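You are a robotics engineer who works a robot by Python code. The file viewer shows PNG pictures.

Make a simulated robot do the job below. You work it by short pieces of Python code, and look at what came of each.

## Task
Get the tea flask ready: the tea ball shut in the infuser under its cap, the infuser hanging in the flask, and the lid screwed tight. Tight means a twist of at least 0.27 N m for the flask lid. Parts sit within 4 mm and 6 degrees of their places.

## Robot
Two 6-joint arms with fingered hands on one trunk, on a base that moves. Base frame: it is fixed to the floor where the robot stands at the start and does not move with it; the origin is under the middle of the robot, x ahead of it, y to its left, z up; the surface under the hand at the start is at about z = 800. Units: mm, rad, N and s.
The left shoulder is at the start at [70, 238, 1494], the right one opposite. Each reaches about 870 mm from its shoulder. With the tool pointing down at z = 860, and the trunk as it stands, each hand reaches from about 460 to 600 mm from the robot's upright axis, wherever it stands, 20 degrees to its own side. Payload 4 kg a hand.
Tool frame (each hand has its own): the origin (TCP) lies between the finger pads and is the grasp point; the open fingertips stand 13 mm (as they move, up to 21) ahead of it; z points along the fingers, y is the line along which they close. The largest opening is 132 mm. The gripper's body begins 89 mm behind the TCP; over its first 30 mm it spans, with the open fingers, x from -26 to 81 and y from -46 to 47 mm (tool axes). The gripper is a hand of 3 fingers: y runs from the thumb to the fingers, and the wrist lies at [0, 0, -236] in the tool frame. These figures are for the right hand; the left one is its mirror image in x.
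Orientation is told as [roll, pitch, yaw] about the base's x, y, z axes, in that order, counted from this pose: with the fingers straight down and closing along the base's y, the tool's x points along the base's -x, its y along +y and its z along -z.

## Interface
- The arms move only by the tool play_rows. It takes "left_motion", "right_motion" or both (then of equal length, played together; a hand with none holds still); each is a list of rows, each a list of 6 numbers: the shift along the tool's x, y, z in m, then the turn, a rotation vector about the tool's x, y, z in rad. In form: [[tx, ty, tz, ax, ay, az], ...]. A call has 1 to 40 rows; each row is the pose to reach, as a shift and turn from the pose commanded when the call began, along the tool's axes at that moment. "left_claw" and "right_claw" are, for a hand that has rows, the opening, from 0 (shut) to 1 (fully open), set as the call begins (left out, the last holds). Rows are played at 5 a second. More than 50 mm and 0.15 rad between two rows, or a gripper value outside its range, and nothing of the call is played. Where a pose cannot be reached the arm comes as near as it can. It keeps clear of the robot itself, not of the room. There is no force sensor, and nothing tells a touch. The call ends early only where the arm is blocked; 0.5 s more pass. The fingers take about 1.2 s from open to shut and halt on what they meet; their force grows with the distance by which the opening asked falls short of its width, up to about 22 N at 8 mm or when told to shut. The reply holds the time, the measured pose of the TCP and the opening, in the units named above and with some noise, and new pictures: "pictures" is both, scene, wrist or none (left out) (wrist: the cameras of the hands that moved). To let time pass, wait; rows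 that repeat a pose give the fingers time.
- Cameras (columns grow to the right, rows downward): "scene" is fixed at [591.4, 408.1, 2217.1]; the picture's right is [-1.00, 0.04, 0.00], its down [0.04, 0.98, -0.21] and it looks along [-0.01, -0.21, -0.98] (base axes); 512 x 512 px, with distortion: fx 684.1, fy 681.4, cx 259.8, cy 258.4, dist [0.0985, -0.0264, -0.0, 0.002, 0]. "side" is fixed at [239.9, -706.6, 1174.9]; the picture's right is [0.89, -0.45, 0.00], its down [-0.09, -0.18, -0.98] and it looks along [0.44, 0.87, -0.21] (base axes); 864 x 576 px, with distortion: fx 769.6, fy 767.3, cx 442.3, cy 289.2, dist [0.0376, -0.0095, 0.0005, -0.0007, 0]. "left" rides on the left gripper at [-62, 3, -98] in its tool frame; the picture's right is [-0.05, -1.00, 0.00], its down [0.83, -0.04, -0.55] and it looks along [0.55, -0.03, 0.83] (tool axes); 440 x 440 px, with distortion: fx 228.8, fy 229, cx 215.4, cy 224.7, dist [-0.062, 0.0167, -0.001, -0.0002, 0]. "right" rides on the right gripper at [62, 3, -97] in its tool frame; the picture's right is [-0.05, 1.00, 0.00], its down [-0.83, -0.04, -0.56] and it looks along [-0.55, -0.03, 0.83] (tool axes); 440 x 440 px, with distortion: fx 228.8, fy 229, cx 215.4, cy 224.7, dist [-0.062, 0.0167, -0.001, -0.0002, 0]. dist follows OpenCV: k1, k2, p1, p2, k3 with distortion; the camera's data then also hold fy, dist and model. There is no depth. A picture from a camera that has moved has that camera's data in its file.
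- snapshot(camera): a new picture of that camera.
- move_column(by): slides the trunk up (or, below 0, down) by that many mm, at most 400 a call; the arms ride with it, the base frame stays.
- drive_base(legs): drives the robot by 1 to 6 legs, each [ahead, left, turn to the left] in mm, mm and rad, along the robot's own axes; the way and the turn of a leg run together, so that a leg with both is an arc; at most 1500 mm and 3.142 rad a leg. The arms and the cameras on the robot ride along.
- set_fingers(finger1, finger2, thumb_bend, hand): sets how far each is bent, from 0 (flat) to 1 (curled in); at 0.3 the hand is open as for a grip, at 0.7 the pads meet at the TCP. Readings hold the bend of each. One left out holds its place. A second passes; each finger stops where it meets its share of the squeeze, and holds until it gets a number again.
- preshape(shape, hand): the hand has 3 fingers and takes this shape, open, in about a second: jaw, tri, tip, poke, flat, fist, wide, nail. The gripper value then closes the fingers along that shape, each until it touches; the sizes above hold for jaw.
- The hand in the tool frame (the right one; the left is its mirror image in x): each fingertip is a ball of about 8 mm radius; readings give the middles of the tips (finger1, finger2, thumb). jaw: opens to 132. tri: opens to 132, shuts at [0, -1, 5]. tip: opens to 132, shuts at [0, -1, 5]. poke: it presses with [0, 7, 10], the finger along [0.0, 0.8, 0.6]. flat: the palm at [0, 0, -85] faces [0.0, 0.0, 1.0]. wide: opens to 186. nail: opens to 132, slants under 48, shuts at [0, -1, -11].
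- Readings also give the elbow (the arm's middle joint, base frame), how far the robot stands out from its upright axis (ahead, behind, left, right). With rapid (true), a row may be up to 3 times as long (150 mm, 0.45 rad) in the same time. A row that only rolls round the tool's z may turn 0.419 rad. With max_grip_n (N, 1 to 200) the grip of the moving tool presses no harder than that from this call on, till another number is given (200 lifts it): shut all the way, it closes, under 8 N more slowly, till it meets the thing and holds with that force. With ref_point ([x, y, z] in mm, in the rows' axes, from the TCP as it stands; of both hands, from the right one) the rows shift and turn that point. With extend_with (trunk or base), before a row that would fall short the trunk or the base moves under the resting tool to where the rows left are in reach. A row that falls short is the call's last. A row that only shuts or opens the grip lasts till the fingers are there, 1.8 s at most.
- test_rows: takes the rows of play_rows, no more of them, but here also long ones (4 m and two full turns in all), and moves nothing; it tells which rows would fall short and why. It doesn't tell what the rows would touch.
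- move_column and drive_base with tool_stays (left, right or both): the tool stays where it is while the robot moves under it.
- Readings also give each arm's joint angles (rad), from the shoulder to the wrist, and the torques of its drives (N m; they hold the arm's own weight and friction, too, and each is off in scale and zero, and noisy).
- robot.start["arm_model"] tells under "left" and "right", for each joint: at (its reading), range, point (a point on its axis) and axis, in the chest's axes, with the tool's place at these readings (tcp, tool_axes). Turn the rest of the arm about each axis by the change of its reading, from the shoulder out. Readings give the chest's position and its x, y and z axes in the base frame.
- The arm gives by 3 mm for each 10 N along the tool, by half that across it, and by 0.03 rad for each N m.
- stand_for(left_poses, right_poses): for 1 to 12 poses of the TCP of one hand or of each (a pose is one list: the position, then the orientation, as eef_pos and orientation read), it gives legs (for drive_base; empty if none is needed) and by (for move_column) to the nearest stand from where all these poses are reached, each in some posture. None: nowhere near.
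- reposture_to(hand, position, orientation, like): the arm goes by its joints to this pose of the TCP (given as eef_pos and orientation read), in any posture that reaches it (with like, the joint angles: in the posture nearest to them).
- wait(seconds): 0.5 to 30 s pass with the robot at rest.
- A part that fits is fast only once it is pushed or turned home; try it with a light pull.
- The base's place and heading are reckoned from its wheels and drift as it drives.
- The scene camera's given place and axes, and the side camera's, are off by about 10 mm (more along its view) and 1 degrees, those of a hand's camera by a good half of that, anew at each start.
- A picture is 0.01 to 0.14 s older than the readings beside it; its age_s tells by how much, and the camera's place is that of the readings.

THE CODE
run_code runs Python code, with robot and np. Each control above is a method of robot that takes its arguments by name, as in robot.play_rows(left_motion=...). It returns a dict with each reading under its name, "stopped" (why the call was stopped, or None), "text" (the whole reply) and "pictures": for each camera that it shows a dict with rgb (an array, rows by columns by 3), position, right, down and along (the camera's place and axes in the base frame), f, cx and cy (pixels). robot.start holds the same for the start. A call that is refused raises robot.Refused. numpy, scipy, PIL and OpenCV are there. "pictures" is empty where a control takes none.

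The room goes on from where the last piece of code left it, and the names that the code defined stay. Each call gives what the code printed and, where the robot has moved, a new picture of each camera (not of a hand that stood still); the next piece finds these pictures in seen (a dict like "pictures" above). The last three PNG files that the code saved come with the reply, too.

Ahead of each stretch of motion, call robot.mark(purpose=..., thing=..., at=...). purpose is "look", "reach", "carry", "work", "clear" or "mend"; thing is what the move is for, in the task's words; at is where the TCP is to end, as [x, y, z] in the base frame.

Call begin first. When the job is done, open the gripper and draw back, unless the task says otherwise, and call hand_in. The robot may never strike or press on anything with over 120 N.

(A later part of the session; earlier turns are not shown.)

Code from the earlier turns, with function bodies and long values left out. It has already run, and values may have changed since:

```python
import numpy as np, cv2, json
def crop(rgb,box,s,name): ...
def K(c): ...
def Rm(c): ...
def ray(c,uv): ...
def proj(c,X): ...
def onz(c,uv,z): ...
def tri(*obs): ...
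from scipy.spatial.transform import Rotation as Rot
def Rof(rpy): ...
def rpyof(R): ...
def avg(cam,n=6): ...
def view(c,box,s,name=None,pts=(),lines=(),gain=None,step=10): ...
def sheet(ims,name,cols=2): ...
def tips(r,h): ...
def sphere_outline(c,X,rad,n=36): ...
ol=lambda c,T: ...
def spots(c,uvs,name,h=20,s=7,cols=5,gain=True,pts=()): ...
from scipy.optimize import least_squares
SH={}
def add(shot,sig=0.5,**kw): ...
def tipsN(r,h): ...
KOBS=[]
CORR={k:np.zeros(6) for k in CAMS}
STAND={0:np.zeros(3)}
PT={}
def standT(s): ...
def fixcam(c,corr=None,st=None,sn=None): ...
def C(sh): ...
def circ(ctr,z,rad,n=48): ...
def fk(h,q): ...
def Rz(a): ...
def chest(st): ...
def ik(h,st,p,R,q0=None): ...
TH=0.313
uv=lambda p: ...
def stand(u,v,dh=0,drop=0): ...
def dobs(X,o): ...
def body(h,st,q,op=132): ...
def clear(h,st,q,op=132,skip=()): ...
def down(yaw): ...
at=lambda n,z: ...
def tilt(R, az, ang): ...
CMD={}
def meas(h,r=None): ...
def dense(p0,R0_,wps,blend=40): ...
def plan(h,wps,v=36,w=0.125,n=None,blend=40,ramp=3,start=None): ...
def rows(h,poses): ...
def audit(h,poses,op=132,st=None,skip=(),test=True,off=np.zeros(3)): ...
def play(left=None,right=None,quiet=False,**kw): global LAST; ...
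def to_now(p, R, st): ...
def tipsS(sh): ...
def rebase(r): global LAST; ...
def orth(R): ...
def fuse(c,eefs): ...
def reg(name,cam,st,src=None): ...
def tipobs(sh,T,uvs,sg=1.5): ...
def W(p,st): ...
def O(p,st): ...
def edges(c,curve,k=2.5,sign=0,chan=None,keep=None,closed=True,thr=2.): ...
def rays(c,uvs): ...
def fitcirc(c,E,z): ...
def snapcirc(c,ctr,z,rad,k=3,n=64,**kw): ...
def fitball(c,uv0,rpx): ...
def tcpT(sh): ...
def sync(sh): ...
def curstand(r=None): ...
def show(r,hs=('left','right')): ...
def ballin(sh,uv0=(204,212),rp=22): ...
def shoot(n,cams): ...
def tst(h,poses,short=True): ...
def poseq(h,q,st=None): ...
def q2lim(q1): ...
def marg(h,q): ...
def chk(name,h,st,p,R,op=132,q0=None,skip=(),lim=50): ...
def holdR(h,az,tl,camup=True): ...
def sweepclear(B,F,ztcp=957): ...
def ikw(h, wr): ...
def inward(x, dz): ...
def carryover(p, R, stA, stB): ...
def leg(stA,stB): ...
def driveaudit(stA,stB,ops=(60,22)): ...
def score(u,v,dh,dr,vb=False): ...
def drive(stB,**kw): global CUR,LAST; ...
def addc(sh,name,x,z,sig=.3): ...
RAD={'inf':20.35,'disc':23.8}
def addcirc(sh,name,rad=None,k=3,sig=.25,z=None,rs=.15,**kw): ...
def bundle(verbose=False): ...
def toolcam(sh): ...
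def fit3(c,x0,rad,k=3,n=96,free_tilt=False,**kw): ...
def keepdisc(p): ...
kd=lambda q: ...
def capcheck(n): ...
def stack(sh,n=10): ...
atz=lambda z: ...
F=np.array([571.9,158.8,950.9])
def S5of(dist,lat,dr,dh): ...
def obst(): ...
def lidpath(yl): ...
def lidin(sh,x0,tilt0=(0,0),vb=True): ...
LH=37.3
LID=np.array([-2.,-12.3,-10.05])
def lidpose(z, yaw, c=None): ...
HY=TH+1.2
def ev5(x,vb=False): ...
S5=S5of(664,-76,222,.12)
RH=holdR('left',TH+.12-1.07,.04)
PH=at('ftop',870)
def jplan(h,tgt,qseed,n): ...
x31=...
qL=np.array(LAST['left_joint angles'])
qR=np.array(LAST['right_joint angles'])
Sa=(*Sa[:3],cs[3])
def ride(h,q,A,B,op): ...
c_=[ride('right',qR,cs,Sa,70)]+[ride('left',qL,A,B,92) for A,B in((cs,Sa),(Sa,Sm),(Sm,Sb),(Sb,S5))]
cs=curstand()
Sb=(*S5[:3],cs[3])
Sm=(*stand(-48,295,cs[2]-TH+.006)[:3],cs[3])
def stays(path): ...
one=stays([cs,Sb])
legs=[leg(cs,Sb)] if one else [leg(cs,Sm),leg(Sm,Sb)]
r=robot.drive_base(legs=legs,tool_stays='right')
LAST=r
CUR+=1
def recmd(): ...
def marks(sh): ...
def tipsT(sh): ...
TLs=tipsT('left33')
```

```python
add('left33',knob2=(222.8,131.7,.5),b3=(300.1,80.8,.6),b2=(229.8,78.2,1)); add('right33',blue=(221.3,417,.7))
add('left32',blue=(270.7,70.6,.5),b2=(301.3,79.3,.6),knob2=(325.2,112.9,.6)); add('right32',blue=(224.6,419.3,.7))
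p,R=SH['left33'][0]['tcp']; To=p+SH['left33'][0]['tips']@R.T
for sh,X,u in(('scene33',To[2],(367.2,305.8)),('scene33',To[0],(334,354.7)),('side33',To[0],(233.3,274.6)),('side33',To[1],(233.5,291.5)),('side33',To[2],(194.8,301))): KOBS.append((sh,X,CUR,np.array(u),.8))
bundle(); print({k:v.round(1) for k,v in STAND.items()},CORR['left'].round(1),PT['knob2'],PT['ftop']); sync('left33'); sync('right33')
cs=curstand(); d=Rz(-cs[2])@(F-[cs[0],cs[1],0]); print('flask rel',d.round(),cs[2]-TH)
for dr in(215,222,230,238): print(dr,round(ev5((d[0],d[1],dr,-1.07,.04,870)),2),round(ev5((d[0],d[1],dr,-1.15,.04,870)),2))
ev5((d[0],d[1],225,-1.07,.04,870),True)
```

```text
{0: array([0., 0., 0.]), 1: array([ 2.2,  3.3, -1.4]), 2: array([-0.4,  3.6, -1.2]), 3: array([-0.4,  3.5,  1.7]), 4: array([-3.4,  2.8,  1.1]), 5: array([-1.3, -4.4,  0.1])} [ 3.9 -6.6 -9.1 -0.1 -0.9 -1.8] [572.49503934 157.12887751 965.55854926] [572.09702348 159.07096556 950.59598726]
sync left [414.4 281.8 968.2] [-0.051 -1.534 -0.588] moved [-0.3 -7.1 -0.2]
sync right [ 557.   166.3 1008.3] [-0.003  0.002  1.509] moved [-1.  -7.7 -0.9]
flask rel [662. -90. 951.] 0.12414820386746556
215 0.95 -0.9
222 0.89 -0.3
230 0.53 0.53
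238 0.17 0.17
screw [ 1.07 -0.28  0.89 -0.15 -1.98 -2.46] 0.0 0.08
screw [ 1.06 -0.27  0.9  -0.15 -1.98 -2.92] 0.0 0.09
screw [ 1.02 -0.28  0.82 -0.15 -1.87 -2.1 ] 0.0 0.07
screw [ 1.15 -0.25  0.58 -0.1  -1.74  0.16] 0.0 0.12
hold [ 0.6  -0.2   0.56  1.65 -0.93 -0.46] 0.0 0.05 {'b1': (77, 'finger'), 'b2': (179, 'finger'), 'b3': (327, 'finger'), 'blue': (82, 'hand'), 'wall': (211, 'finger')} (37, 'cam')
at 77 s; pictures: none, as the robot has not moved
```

```python
robot.mark(purpose='reach',thing='flask',at=PH.tolist())
r=robot.move_column(by=-90,tool_stays='right'); LAST=r; show(r); recmd(); shoot(34,('right','side','left'))
view(C('left34'),(160,10,290,190),6,'a.png',gain=True,pts=marks('left34'),lines=[proj(C('left34'),circ(F,z,31,24)) for z in(801,870,925)])
```

```text
t 78.8 stopped None base [-68.6, -39.3, 0.437] chest [-62.7, -33.5, 1276.9]
left [414.8 281.3 878.9] [0.004, -1.535, -0.642] dev [  0.4  -0.5 -89.3] [ 0.001 -0.002  0.001] w 91.1 
   tips [[-11.9, 54.0, 5.5], [12.7, 53.9, 4.7], [0.0, -54.8, 3.8]] bend [0.42, 0.42, 0.43] 
   q [0.161, 0.129, 0.0, 1.257, 1.735, -1.114, -0.154] tau [10.74, 0.56, 0.01, 5.73, 0.77, -0.09, 0.03]
right [ 557.6  165.1 1009. ] [-0.003, 0.001, 1.51] dev [ 0.6 -1.2  0.7] [0.001 0.    0.001] w 52.8 
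   tips [[11.7, 22.9, 4.8], [-11.5, 25.6, 6.1], [-0.1, -46.7, 3.6]] bend [0.61, 0.6, 0.48] 
   q [1.073, -0.3, 0.0, 0.867, -0.157, -1.951, -2.44] tau [19.06, -3.39, -0.48, 5.41, 0.1, -0.05, -0.05]
at 79 s; pictures: scene, left, side, a.png
```

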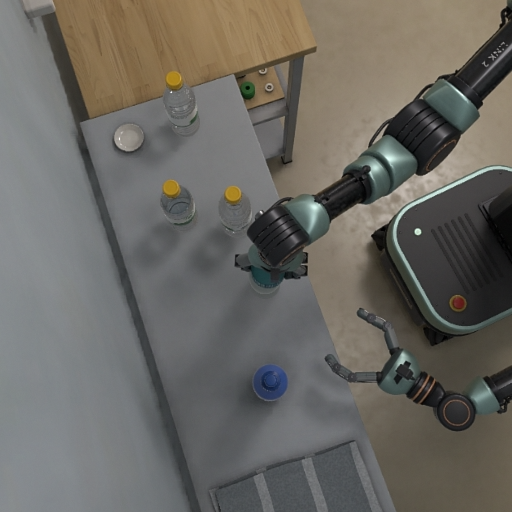

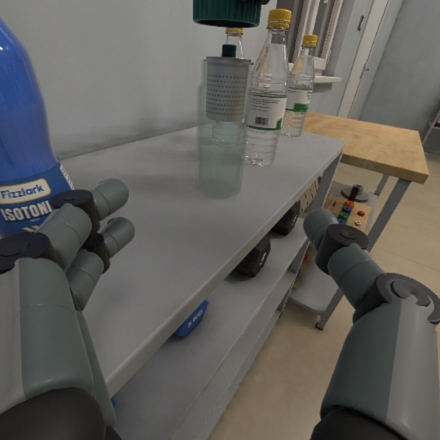

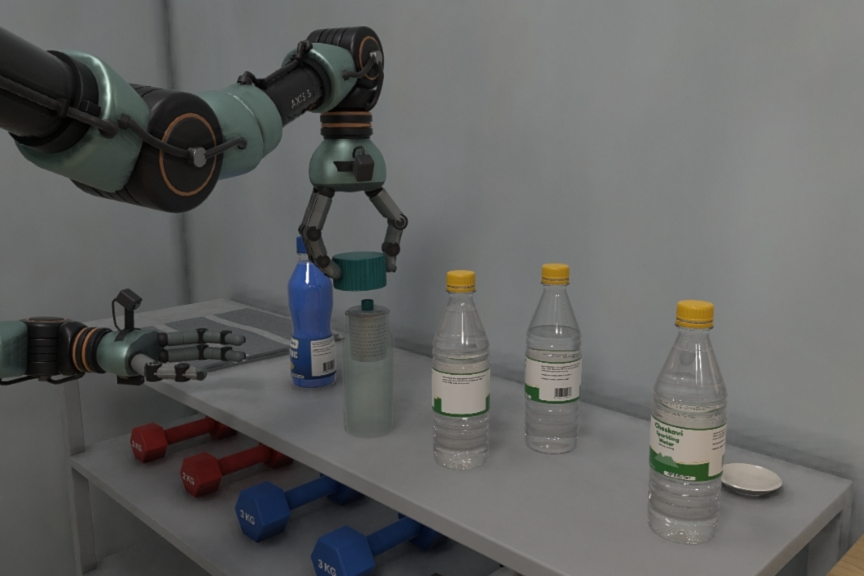

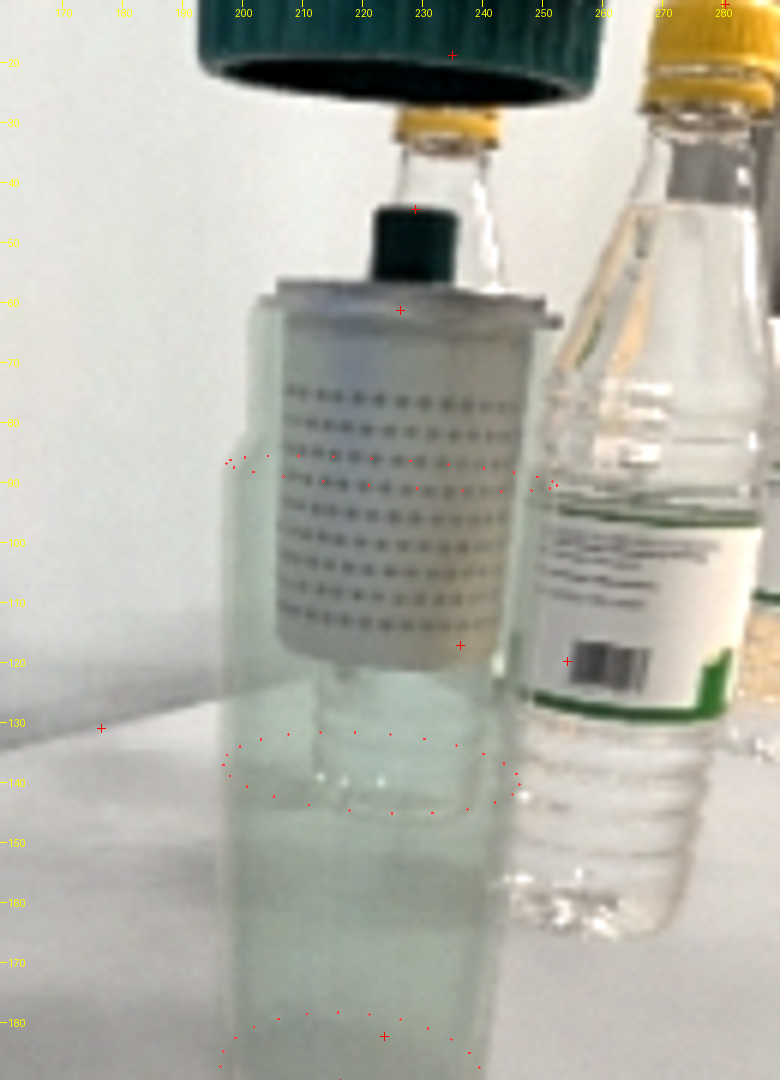

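```python
add('left34',knob2=(228.7,44.3,.5)); bundle(); sync('left34'); sync('right34'); F=PT['ftop'].copy(); print(F,PT['knob2'])
x34,_=lidin('right34',LID); LID=(x31[:3]+x34[:3])/2
RHn=holdR('left',np.arctan2(RH[1,2],RH[0,2]),.04); FB=np.array([572.0,158.9,872.]); ph=FB-RHn@[0,-.7,3.5]
mL=plan('left',[(ph-70*RHn[:,2],RHn),(ph,RHn)],v=24,blend=30,ramp=4); audit('left',mL,80,test=False,skip=['flask'])
Y0=TH+1.62; mR=plan('right',[lidpose(1005,Y0,(F+PT['knob2'])/2)],n=len(mL)); audit('right',mR,70,test=False,skip=['flask'])
t=robot.test_rows(left_motion=rows('left',mL),right_motion=rows('right',mR))['text']; print(t[:160])
if t.startswith('every'):
    robot.mark(purpose='reach',thing='flask',at=ph.tolist())
    r=play(left=mL,right=mR,left_claw=0.6); shoot(35,('right','side','left'))
    c=C('left35'); view(c,(90,60,340,330),4,'a.png',gain=True,lines=[proj(c,circ(FB,z,31,32)) for z in(801,872,900)])
```

```text
sync left [414.8 281.5 879. ] [-0.016 -1.535 -0.622] moved [0.1 0.2 0.1]
sync right [ 557.   165.6 1009.6] [-4.00e-03  1.00e-03  1.51e+00] moved [-0.6  0.5  0.6]
[572.08961589 159.06970992 950.60069911] [572.48988323 157.13303531 965.58511574]
lid in tool [ -2.3  -11.58 -10.39] tilt [-0.012  0.01 ] rms 0.29 37 9 15
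left 13 rows; ik err 0.0 qmin [ 0.17 -0.19  0.5   1.58 -1.12 -0.5 ] qmax [ 0.62  0.12  1.23  1.73 -0.94 -0.16] {'blue': (58, 'finger', 6)}
right 13 rows; ik err 0.0 qmin [ 1.05 -0.3   0.86 -0.15 -1.96 -2.89] qmax [ 1.07 -0.27  0.9  -0.14 -1.95 -2.45] {}
every row is in reach
left fingertips at the last pose, as now bent (base frame): [[607.0, 205.0, 884.0], [607.0, 206.0, 860.0], [541.0, 119.0, 872.0]]
right fi
t 82.5 stopped None base [-68.6, -39.3, 0.437] chest [-63.2, -34.3, 1272.4]
left [570.2 160.8 871.8] [-0.011, -1.531, -0.626] dev [ 0.6 -0.8 -0.3] [-0.  0.  0.] w 77.6 
   tips [[-12.2, 47.5, 4.5], [12.3, 47.3, 5.4], [0.0, -48.7, 4.1]] bend [0.46, 0.46, 0.47] 
   q [0.6, -0.194, 0.0, 0.565, 1.655, -0.937, -0.464] tau [14.77, -4.75, -0.01, 5.73, 0.65, -0.38, 0.02]
right [ 562.9  151.6 1002.5] [0.0, -0.001, 1.934] dev [ 0.7 -0.2 -2.5] [0.001 0.    0.001] w 52.8 
   tips [[11.7, 22.9, 4.8], [-11.5, 25.6, 6.1], [-0.1, -46.7, 3.6]] bend [0.61, 0.6, 0.48] 
   q [1.052, -0.276, 0.0, 0.908, -0.148, -1.97, -2.887] tau [18.63, -2.76, -0.5, 5.43, 0.02, -0.13, -0.08]
at 83 s; pictures: scene, right, left, side, a.png
```

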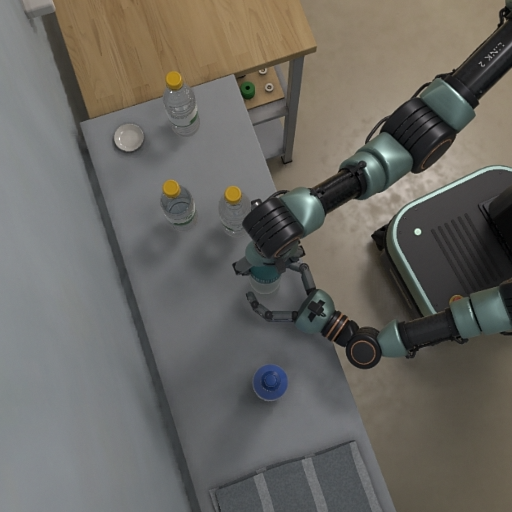

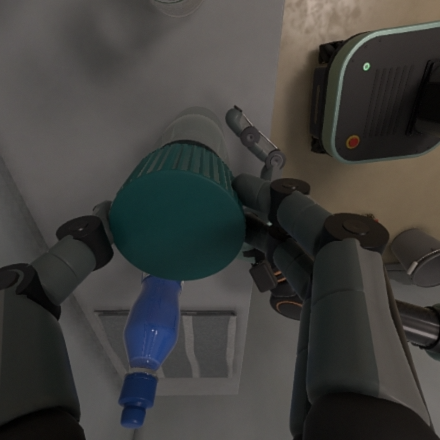

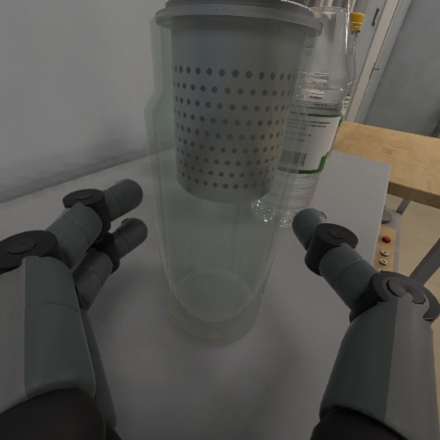

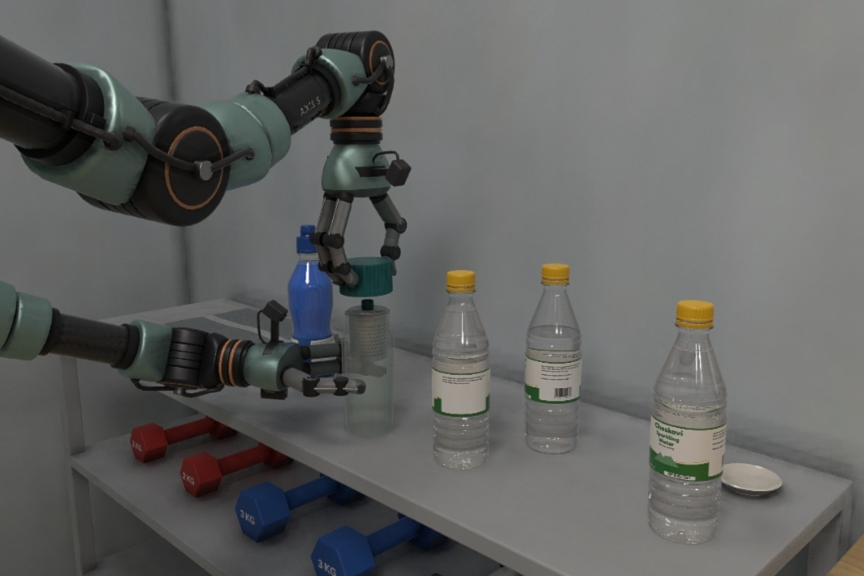

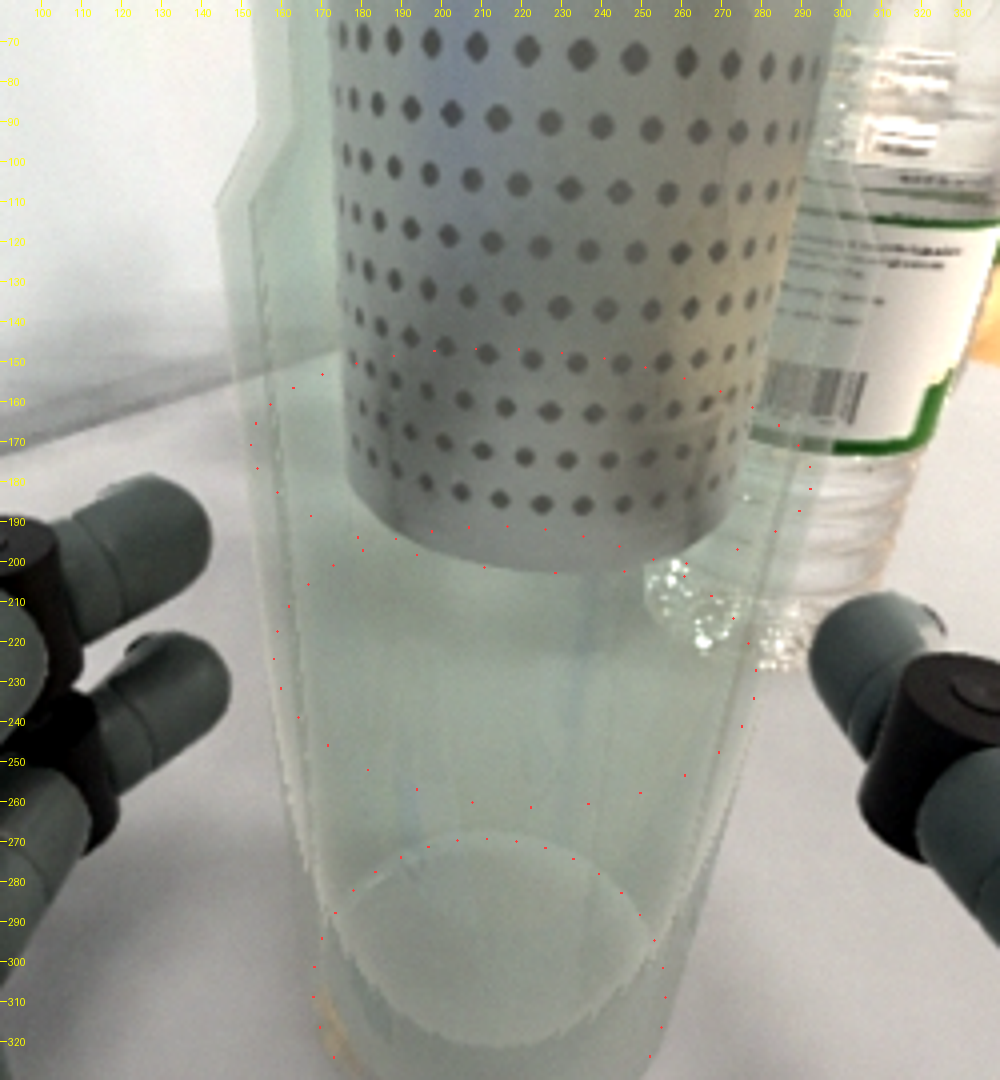

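```python
robot.mark(purpose='work',thing='flask',at=CMD['left'][0].tolist())
r=play(left=[CMD['left']],left_claw=0.475)
tp=np.array(r['left_fingertips']); print('centre',(tp[:2,1].mean()+tp[2,1])/2)
if abs((tp[:2,1].mean()+tp[2,1])/2)<3.5: r=play(left=[CMD['left']],left_claw=0.40)
shoot(36,('right','side','left'))
c=C('left36'); s=C('side36')
sheet([view(c,(90,0,340,250),3,gain=True),view(s,(320,245,420,445),4,gain=True,lines=[proj(s,circ(FB,z,r_,24)) for z,r_ in((801,31.7),(951,27.2))])],'a.png')
```

```text
t 83.6 stopped None base [-68.6, -39.3, 0.437] chest [-63.1, -34.2, 1272.4]
left [570.1 160.7 871.8] [-0.005, -1.532, -0.635] dev [ 0.5 -0.9 -0.3] [-0.001 -0.001 -0.003] w 60.3 
   tips [[-12.6, 37.5, 4.7], [11.9, 38.0, 4.6], [-0.3, -38.9, 3.9]] bend [0.52, 0.52, 0.52] 
   q [0.599, -0.194, 0.0, 0.569, 1.653, -0.937, -0.464] tau [15.41, -4.46, -0.01, 5.32, 0.63, -0.46, 0.01]
centre -0.5749999999999993
t 84.5 stopped None base [-68.6, -39.3, 0.437] chest [-63.2, -34.2, 1272.4]
left [570.  160.5 871.9] [0.001, -1.532, -0.638] dev [ 0.4 -1.1 -0.2] [-0.001 -0.001  0.   ] w 57.7 
   tips [[-11.8, 37.5, 4.9], [12.0, 37.7, 4.1], [0.6, -38.1, 3.6]] bend [0.52, 0.52, 0.52] 
   q [0.599, -0.194, 0.0, 0.567, 1.653, -0.937, -0.464] tau [15.34, -3.91, 0.01, 5.35, 0.63, -0.48, 0.03]
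at 85 s; pictures: scene, left, side, a.png
```

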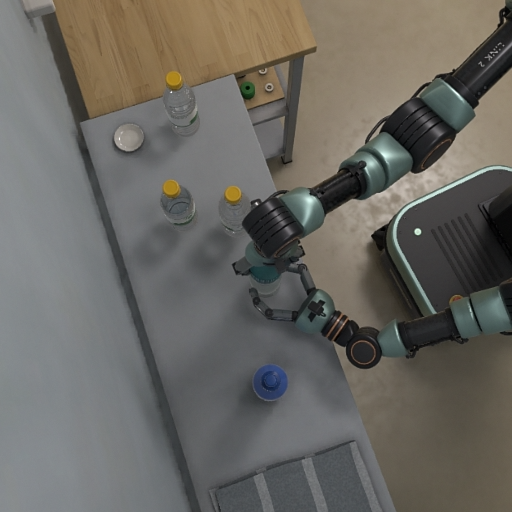

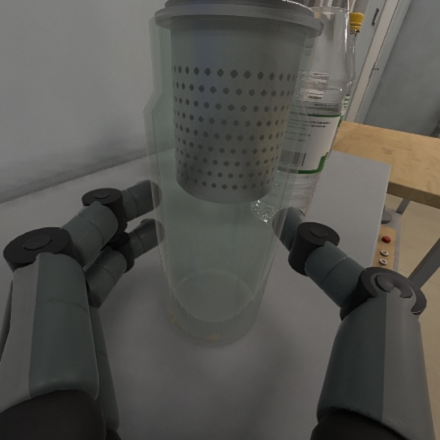

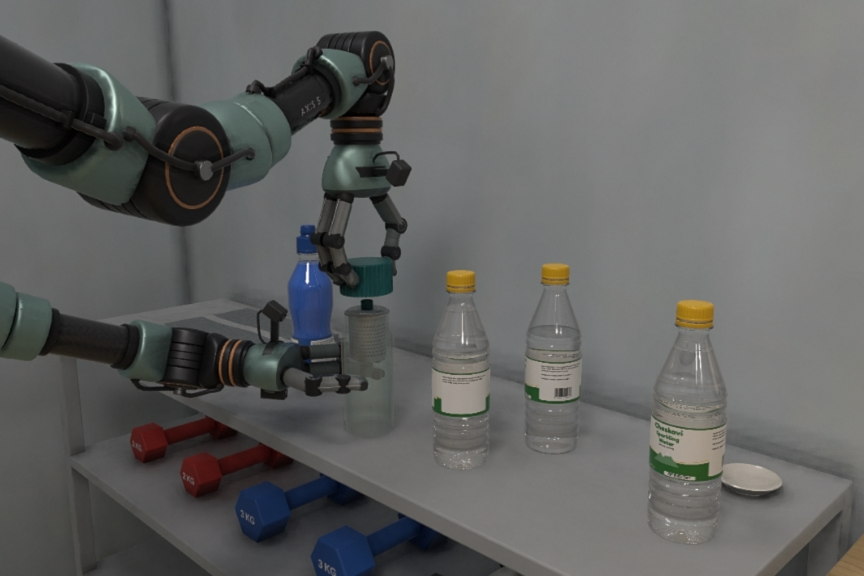

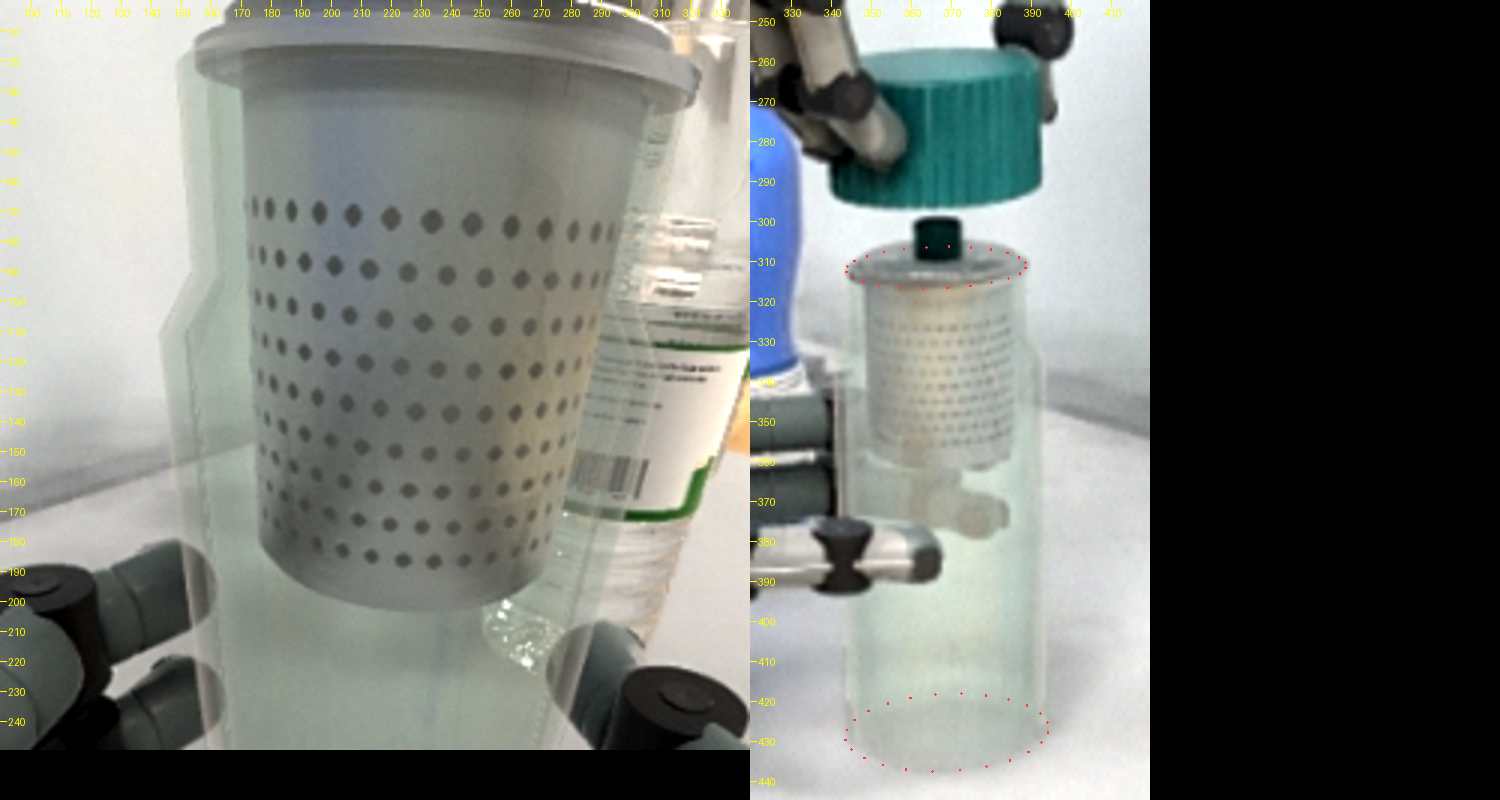

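```python
def lidcircs(shR,x=None):
    p,R=tcpT(shR); x=np.r_[LID,-.012,.005] if x is None else x; Rr=Rot.from_rotvec([x[3],x[4],0]).as_matrix()
    return [p+(circ([0,0],dz,RAD['lid'],32)@Rr.T+x[:3])@R.T for dz in(0,LH)]
x36,im=lidin('right36',LID); L34=lidcircs('right34'); L36=lidcircs('right36'); print('lid bottom centre',L36[1].mean(0).round(1),'top',L36[0].mean(0).round(1))
c=C('left34'); s=C('side36'); cr_=C('right36'); cl_=C('left36'); K2=PT['knob2']
sheet([view(c,(180,0,275,75),8,gain=True,lines=[proj(c,x) for x in L34]+[proj(c,circ(K2,951.5,27.2,24))]),view(s,(325,250,410,325),8,gain=True,lines=[proj(s,x) for x in L36]+[proj(s,circ(K2,951.5,27.2,24))]),
view(cr_,(140,100,240,175),8,gain=True,lines=[proj(cr_,circ(K2,951.5,27.2,32)),proj(cr_,circ(F,925,31.7,32))]),view(cl_,(135,0,335,125),4,gain=True,lines=[proj(cl_,circ(K2,951.5,27.2,32)),proj(cl_,circ(F,935,27.2,32))])],'a.png')
```

```text
lid in tool [ -2.09 -11.18 -10.15] tilt [-0.001 -0.005] rms 0.14 38 7 8
lid bottom centre [573.2 157.6 976.4] top [ 573.6  157.9 1013.7]
at 85 s; pictures: a.png
```

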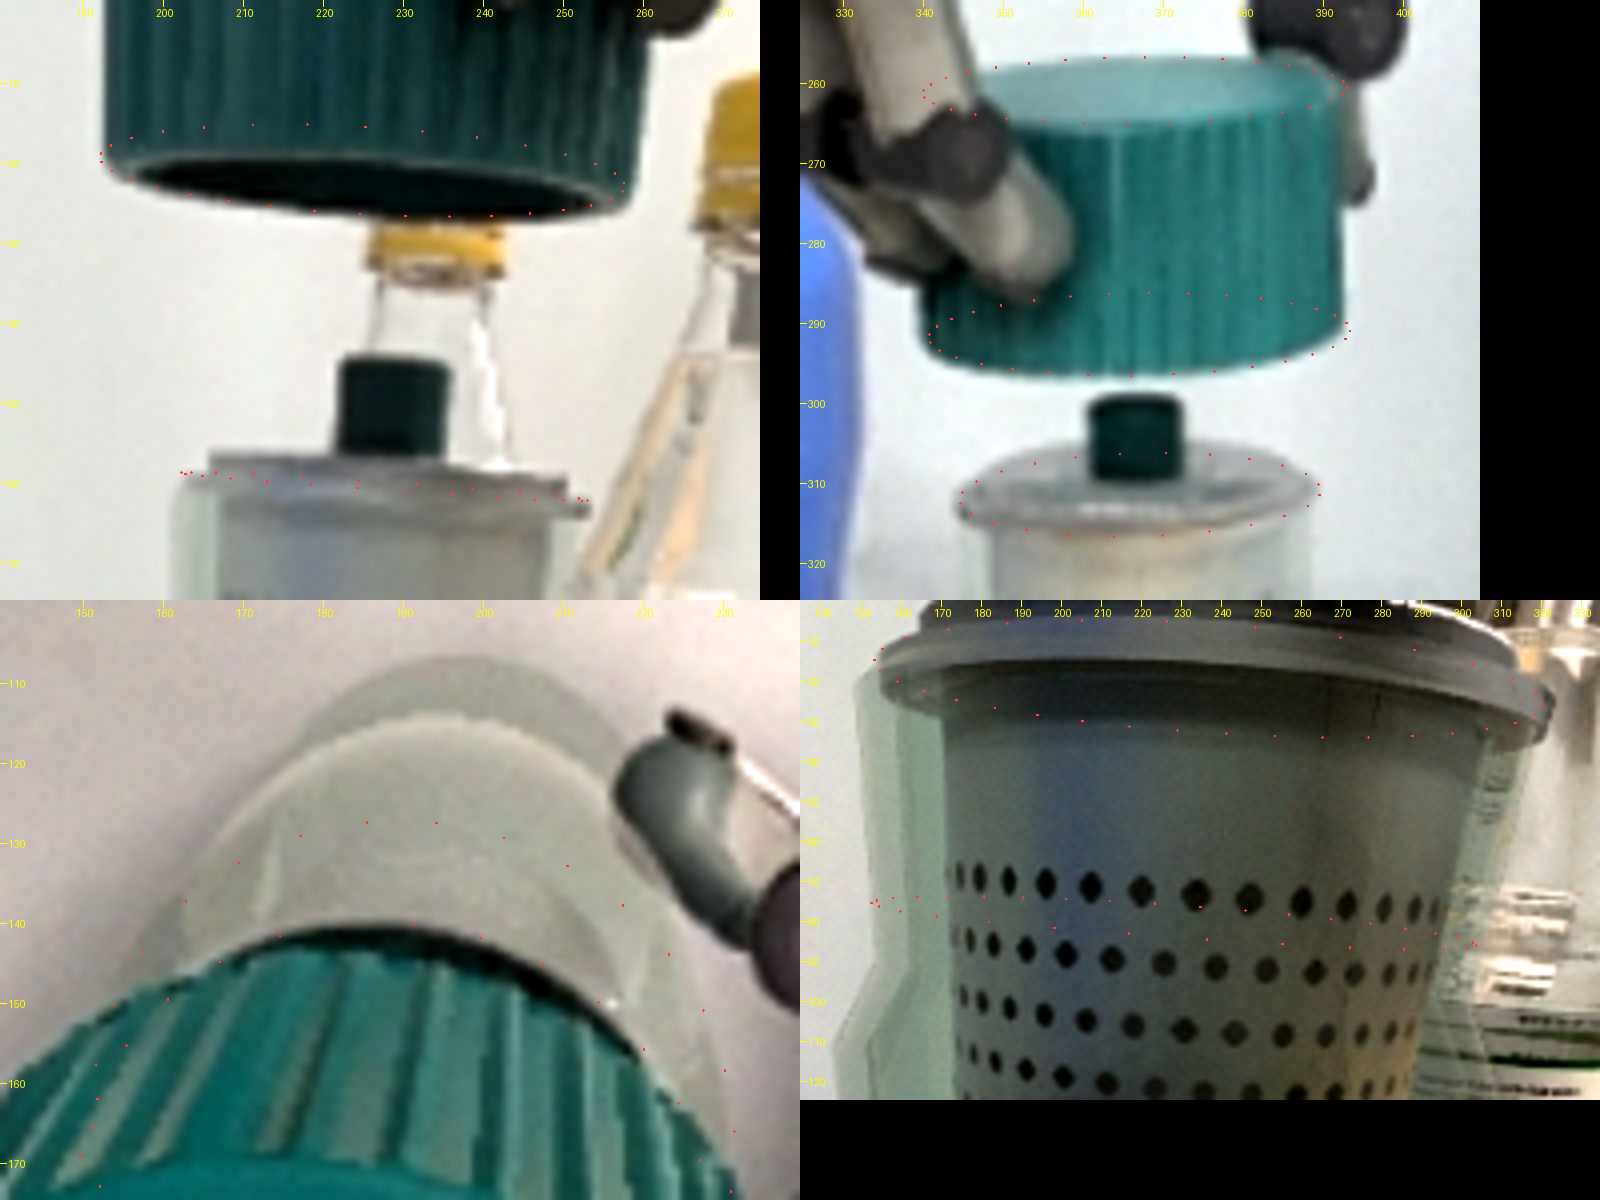

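```python
stack('side36'); stack('right36',6)
def lidfit(views,x0,vb=True):
    """views: (camera shot, right-hand shot, [(dz, dr, keep, chan)]); every non-hand view gets a free image shift"""
    x=np.array(x0,float); sh=np.zeros((len(views),2)); rad=RAD['lid']
    def cur(x,dz,dr,shR,n=72):
        p,R=tcpT(shR); return p+(circ([0,0],dz,rad+dr,n)@Rot.from_rotvec([x[3],x[4],0]).as_matrix().T+x[:3])@R.T
    for k in(3,2,1.5):
        ES=[]
        for i,(s_,shR,parts) in enumerate(views):
            c=C(s_)
            for dz,dr,keep,chan,sg in parts:
                P=proj(c,cur(x,dz,dr,shR))+sh[i]; E=edges(c,P,k,sg,chan,lambda q:keep(q,P)); 
                if len(E): ES.append((i,c,shR,dz,dr,E))
        def f(y):
            out=[]
            for i,c,shR,dz,dr,E in ES:
                P=proj(c,cur(y[:5],dz,dr,shR,240))+y[5+2*i:7+2*i]; j=np.linalg.norm(E[:,None]-P[None],axis=2).argmin(1); t=P[(j+1)%240]-P[j-1]; t/=np.linalg.norm(t,axis=1)[:,None]
                d=E-P[j]; out.append((d[:,0]*t[:,1]-d[:,1]*t[:,0])/.3)
            out.append(np.concatenate([y[5+2*i:7+2*i]/(.01 if v[0]==v[1] else 1.5) for i,v in enumerate(views)])); return np.concatenate(out)
        s=least_squares(f,np.r_[x,sh.ravel()],loss='soft_l1',diff_step=None,x_scale=[1,1,1,.02,.02]+[1]*sh.size); x=s.x[:5]; sh=s.x[5:].reshape(-1,2)
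    if vb: print(x.round(3),sh.round(2).tolist(),'rms',np.std(s.fun).round(2))
    return x,ES
G=[2,-.5,-.5]
low=lambda q,P:q[1]>P[:,1].mean()+.5; high=lambda q,P:q[1]<P[:,1].mean()-.5
vs=('side36','right36',[(LH,0,low,G,1),(0,-.2,lambda q,P:high(q,P) and 350<q[0]<381,G,1),(0,-.2,lambda q,P:low(q,P) and 352<q[0]<388,None,-1)])
vr=('right36','right36',[(0,0,lambda q,P:q[1]>P[:,1].mean()+12,G,1),(LH,0,lambda q,P:q[1]<P[:,1].min()+14,G,1)])
xa,ES=lidfit([vs,vr],np.r_[LID,.02,0]); xb,_=lidfit([vs],np.r_[LID,.02,0]); xc,_=lidfit([vr],np.r_[LID,.02,0])
s=C('side36'); L=lidcircs('right36',xa); L34=lidcircs('right34',xa); c=C('left34')
sheet([view(s,(330,250,405,305),10,gain=True,lines=[e[5] for e in ES if e[0]==0]),view(c,(180,0,275,45),8,gain=True,lines=[proj(c,x) for x in L34]),view(C('right36'),(95,125,270,295),4,gain=True,lines=[e[5] for e in ES if e[0]==1]+[proj(C('right36'),x) for x in L])],'a.png')
```

```text
[-2.7490e+00 -1.1007e+01 -9.9770e+00  1.0000e-02  1.3000e-02] [[-0.95, -0.35], [0.0, 0.0]] rms 0.92
[ -4.253 -10.859 -10.221   0.013   0.015] [[-0.02, 0.0]] rms 0.92
[-9.3100e-01 -1.1108e+01 -1.0489e+01 -7.0000e-03 -2.9000e-02] [[0.0, -0.0]] rms 1.15
at 85 s; pictures: a.png
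```

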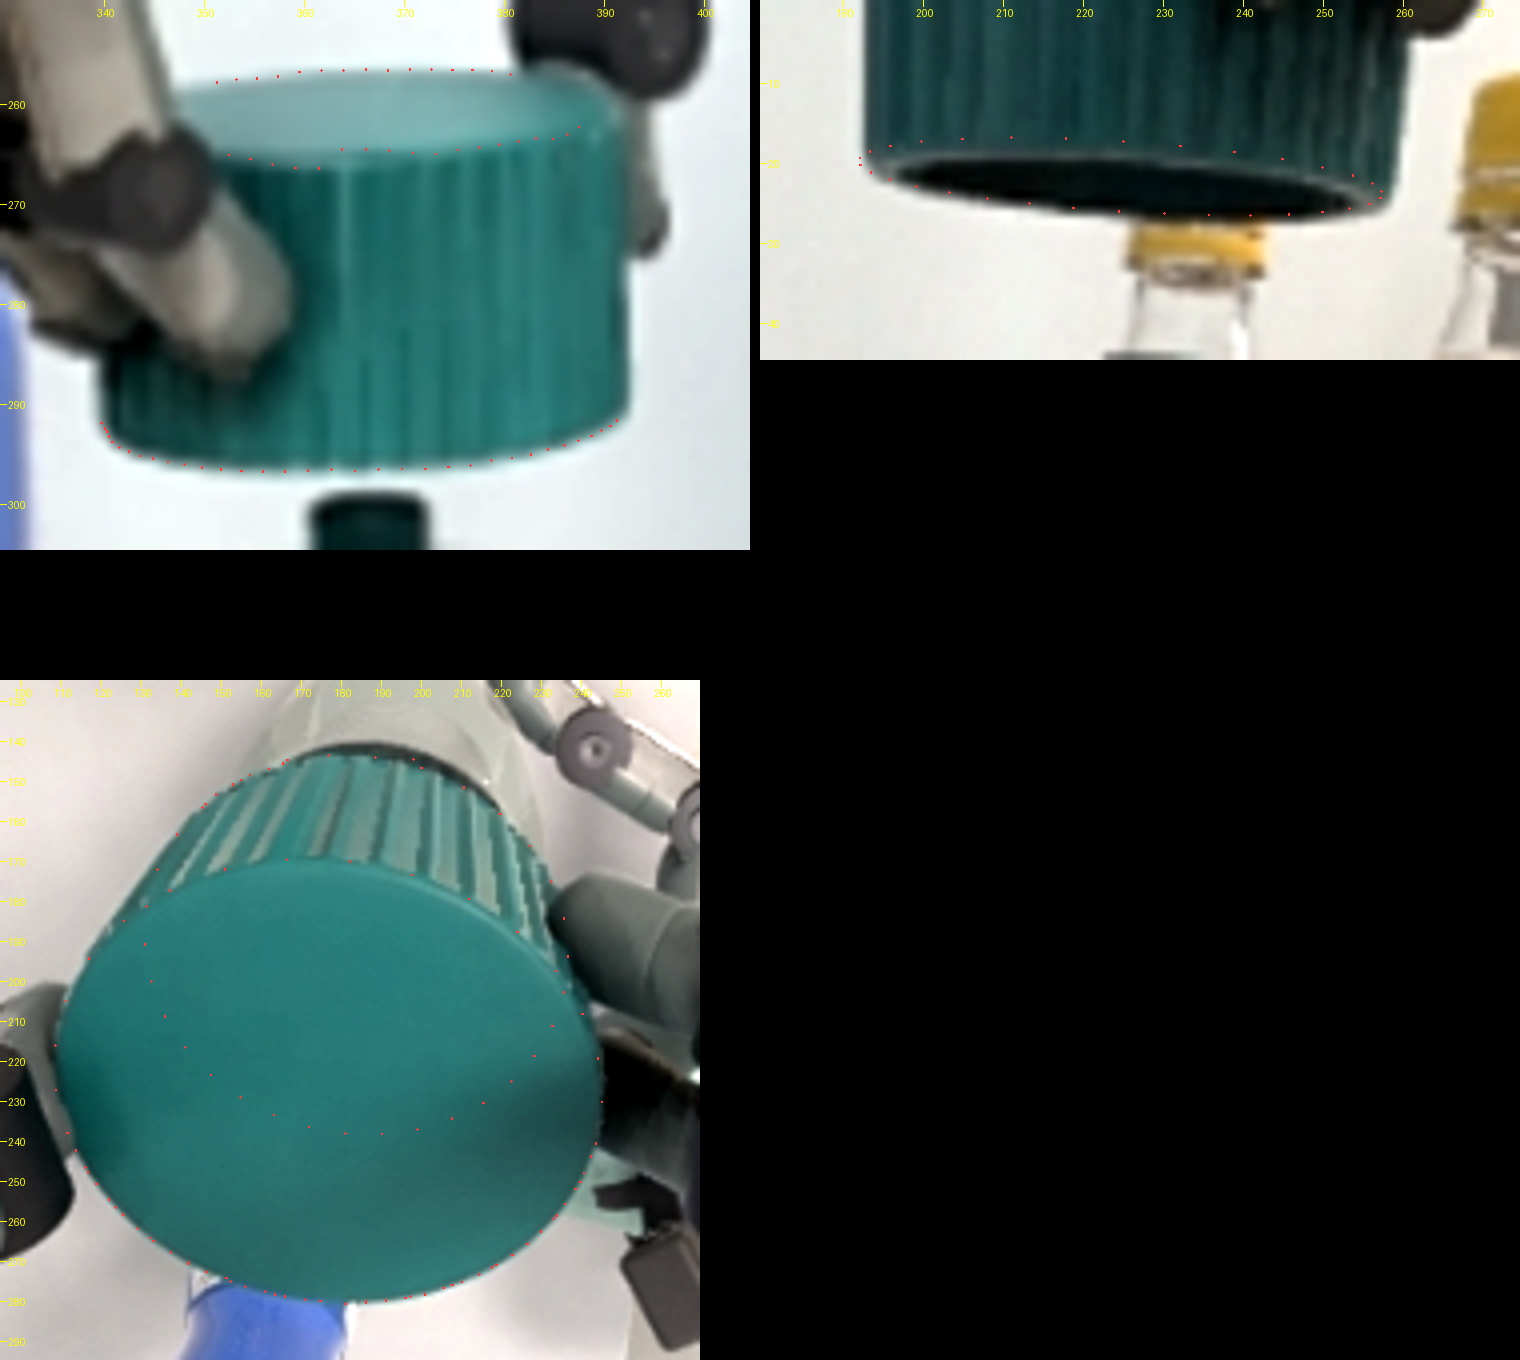

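```python
LID=np.array([-2.4,-11.1,-10.1]); RL=Rot.from_rotvec([.012,.008,0]).as_matrix(); LB=LID+RL[:,2]*LH   # bottom centre in the tool frame
pe,Re=tcpT('right36'); pe=(pe+tcpT('right35')[0])/2; print('cmd',CMD['right'][0].round(1),'est',pe.round(1)); CMD['right']=(pe,Re)
def lp(c,zb,yaw): R_=down(yaw)@RL.T; return np.array([c[0],c[1],zb])-R_@LB,R_
print('bottom now',(pe+Re@LB).round(1))
CT=np.array([572.2,157.5])
m=plan('right',[lp(CT,965,Y0),lp(CT,956,Y0)],v=6,blend=3,ramp=2)
robot.mark(purpose='carry',thing='flask lid',at=lp(F,935,Y0)[0].tolist())
r=play(right=m); shoot(37,('right','side','left'))
def lidview(n,extra=()):
    s=C('side%d'%n); c=C('left%d'%n); sheet([view(c,(125,0,345,125),5,gain=True),view(s,(325,262,410,345),8,gain=True)],'a.png',1)
lidview(37)
```

```text
cmd [ 562.2  151.7 1005. ] est [ 563.3  151.6 1003.3]
bottom now [573.3 157.7 976.1]
t 86.1 stopped None base [-68.6, -39.3, 0.437] chest [-63.2, -34.2, 1272.4]
right [561.9 151.3 984.5] [0.01, -0.002, 1.935] dev [-0.7 -0.1  1.2] [-0.005 -0.004  0.002] w 52.8 
   tips [[11.7, 22.9, 4.8], [-11.5, 25.6, 6.1], [-0.1, -46.7, 3.6]] bend [0.61, 0.6, 0.48] 
   q [1.03, -0.271, 0.0, 0.887, -0.143, -1.934, -2.887] tau [18.08, -2.48, -0.49, 5.74, 0.01, -0.15, -0.1]
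at 86 s; pictures: scene, right, side, a.png
```

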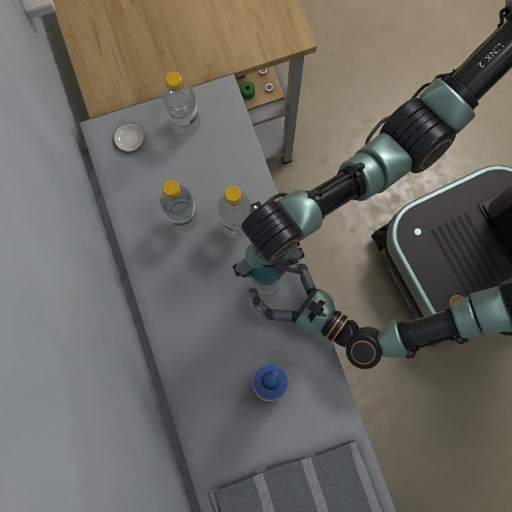

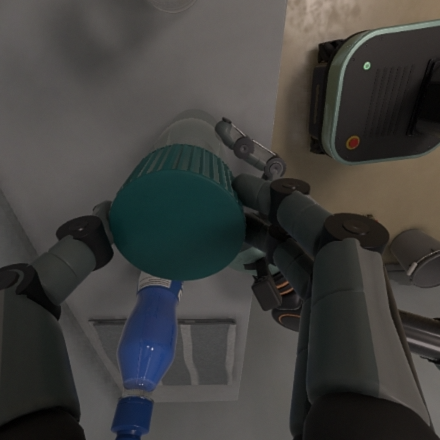

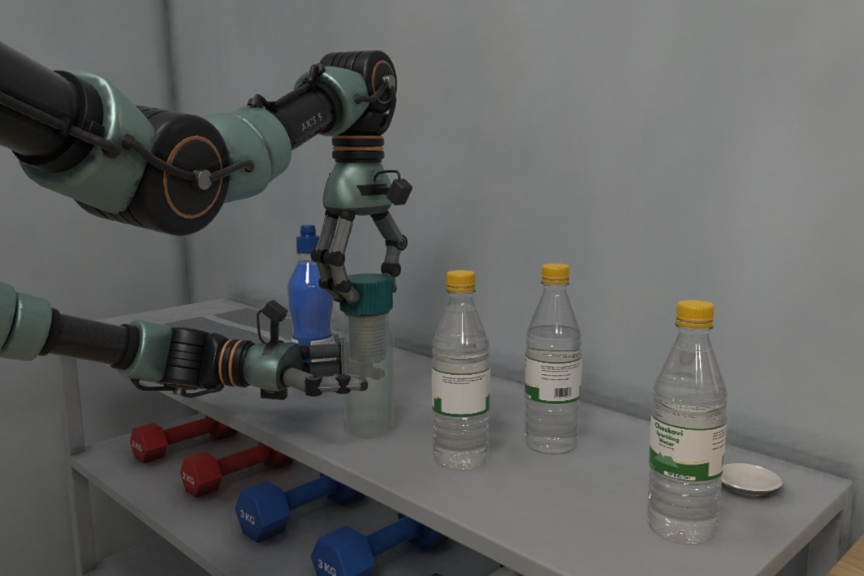

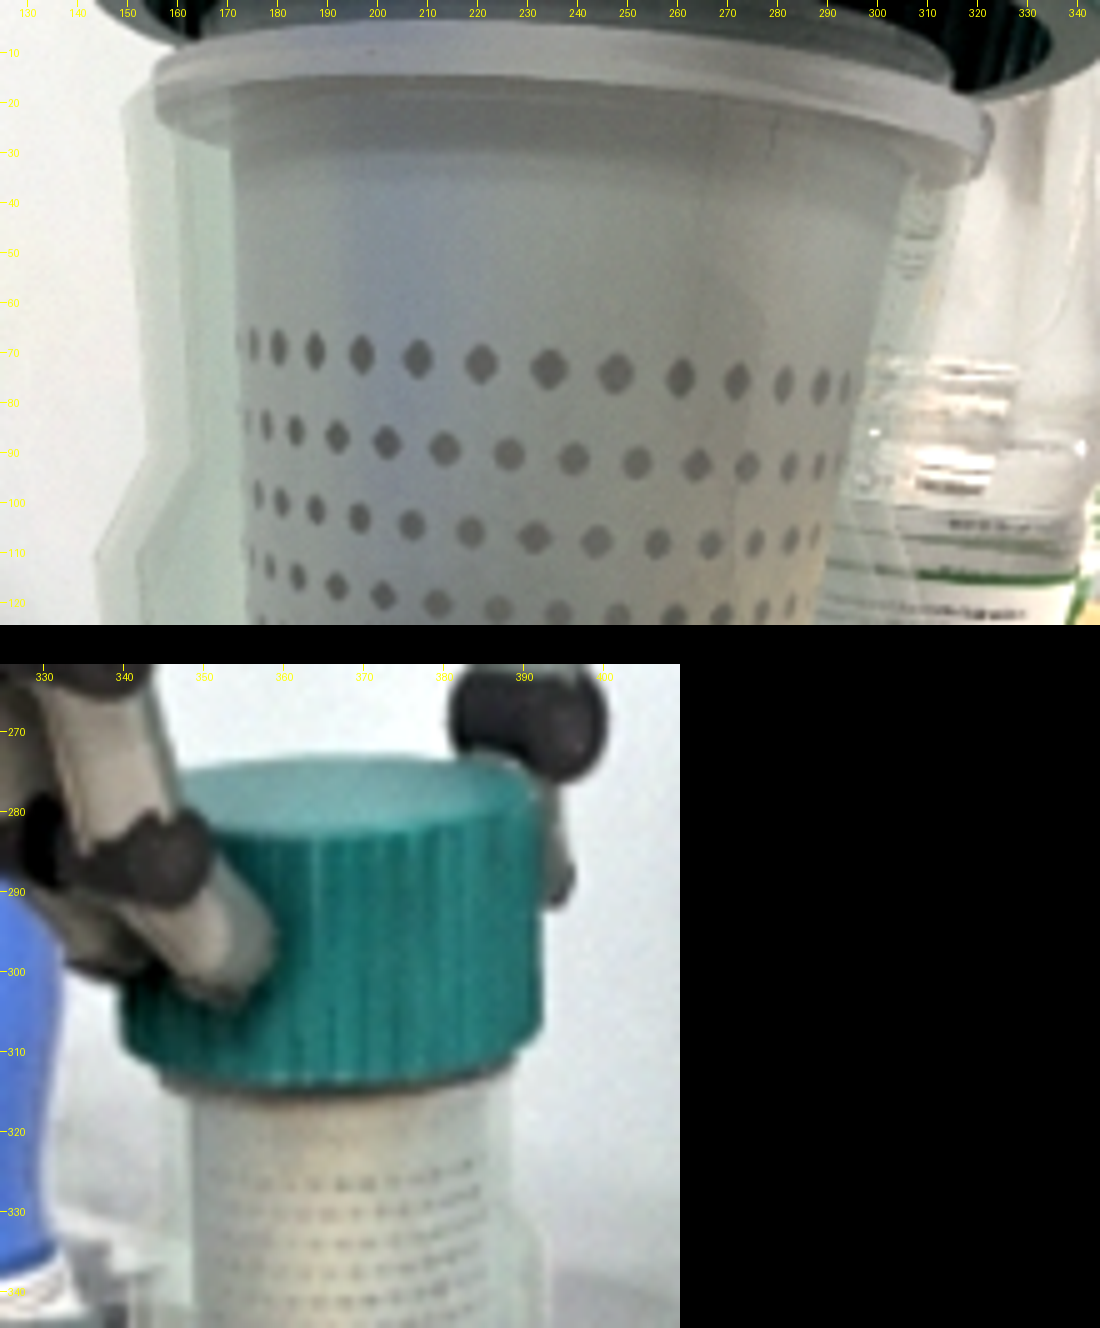

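```python
stack('left37',6); stack('side37',6); c=C('left37'); s=C('side37')
def fitpix(groups,x0,prior):
    def f(y):
        out=[]
        for cam,E,rad in groups:
            P=proj(cam,circ(y,y[2],rad if rad>0 else y[3],720)); E=np.array(E,float); j=np.linalg.norm(E[:,None]-P[None],axis=2).argmin(1); t=P[(j+1)%720]-P[j-1]; t/=np.linalg.norm(t,axis=1)[:,None]; d=E-P[j]; out.append(d[:,0]*t[:,1]-d[:,1]*t[:,0])
        return np.concatenate(out+[(y-np.array(x0))/prior])
    s_=least_squares(f,np.array(x0,float),loss='soft_l1'); return s_.x,np.std(s_.fun)
p,R=tcpT('right37'); b=p+R@LB; print('model bottom',b.round(2))
Eo=edges(c,proj(c,circ(b,b[2],31.5,200)),5,1,None,lambda q:(q[0]<157 and q[1]>2 and q[1]<10) or (q[0]>323 and q[1]>3),thr=8)
Ei=edges(c,proj(c,circ(b,b[2],28.5,200)),5,1,None,lambda q:(q[0]>318 and q[1]>2),thr=2)
Es=edges(s,proj(s,circ(b,b[2],31.5,72)),2,1,G,lambda q:q[1]>308 and(q[0]<343 or q[0]>389.5))
x,rm=fitpix([(c,Eo,31.5),(c,Ei,-1),(s,Es,31.5)],[*b,28.5],np.array([5,5,5,3.])); print('lid',x.round(2),rm,len(Eo),len(Ei),len(Es))
def bearing(cam,uvp):
    o,d=ray(cam,uvp); return np.arctan2(d[1],d[0])
def lateral(cam,ul,ur,ref):
    o=cam['position']; a,b_=bearing(cam,ul),bearing(cam,ur); D=np.hypot(*(ref[:2]-o[:2])); a0=np.arctan2(*(ref[:2]-o[:2])[::-1]); return round(D*((a+b_)/2-a0),2),round(D*np.sin(abs(a-b_)/2),2)
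print('left-cam lateral (+ = to its left) and radius, from F: flange',lateral(c,(154.8,14),(323.3,24.5),F),'neck',lateral(c,(148.8,24),(317.3,40),F),'lid',round(float(np.cross((F-c['position'])[:2]/np.hypot(*(F-c['position'])[:2]),(x[:2]-F[:2]))),2))
print('side lateral: lid',lateral(s,(339.4,307),(392.4,305),F),'neck',lateral(s,(344.3,324),(388.7,322),F))
view(c,(125,0,365,60),6,'a.png',gain=True,lines=[Eo,Ei,proj(c,circ(x,x[2],x[3],48))])
```

```text
model bottom [571.65 156.79 956.76]
lid [570.73 156.45 955.63  28.17] 1.177826649718635 6 7 9
left-cam lateral (+ = to its left) and radius, from F: flange (np.float64(-1.92), np.float64(26.98)) neck (np.float64(-0.49), np.float64(27.67)) lid -2.89
side lateral: lid (np.float64(0.16), np.float64(31.97)) neck (np.float64(-0.03), np.float64(26.92))
at 86 s; pictures: a.png
```

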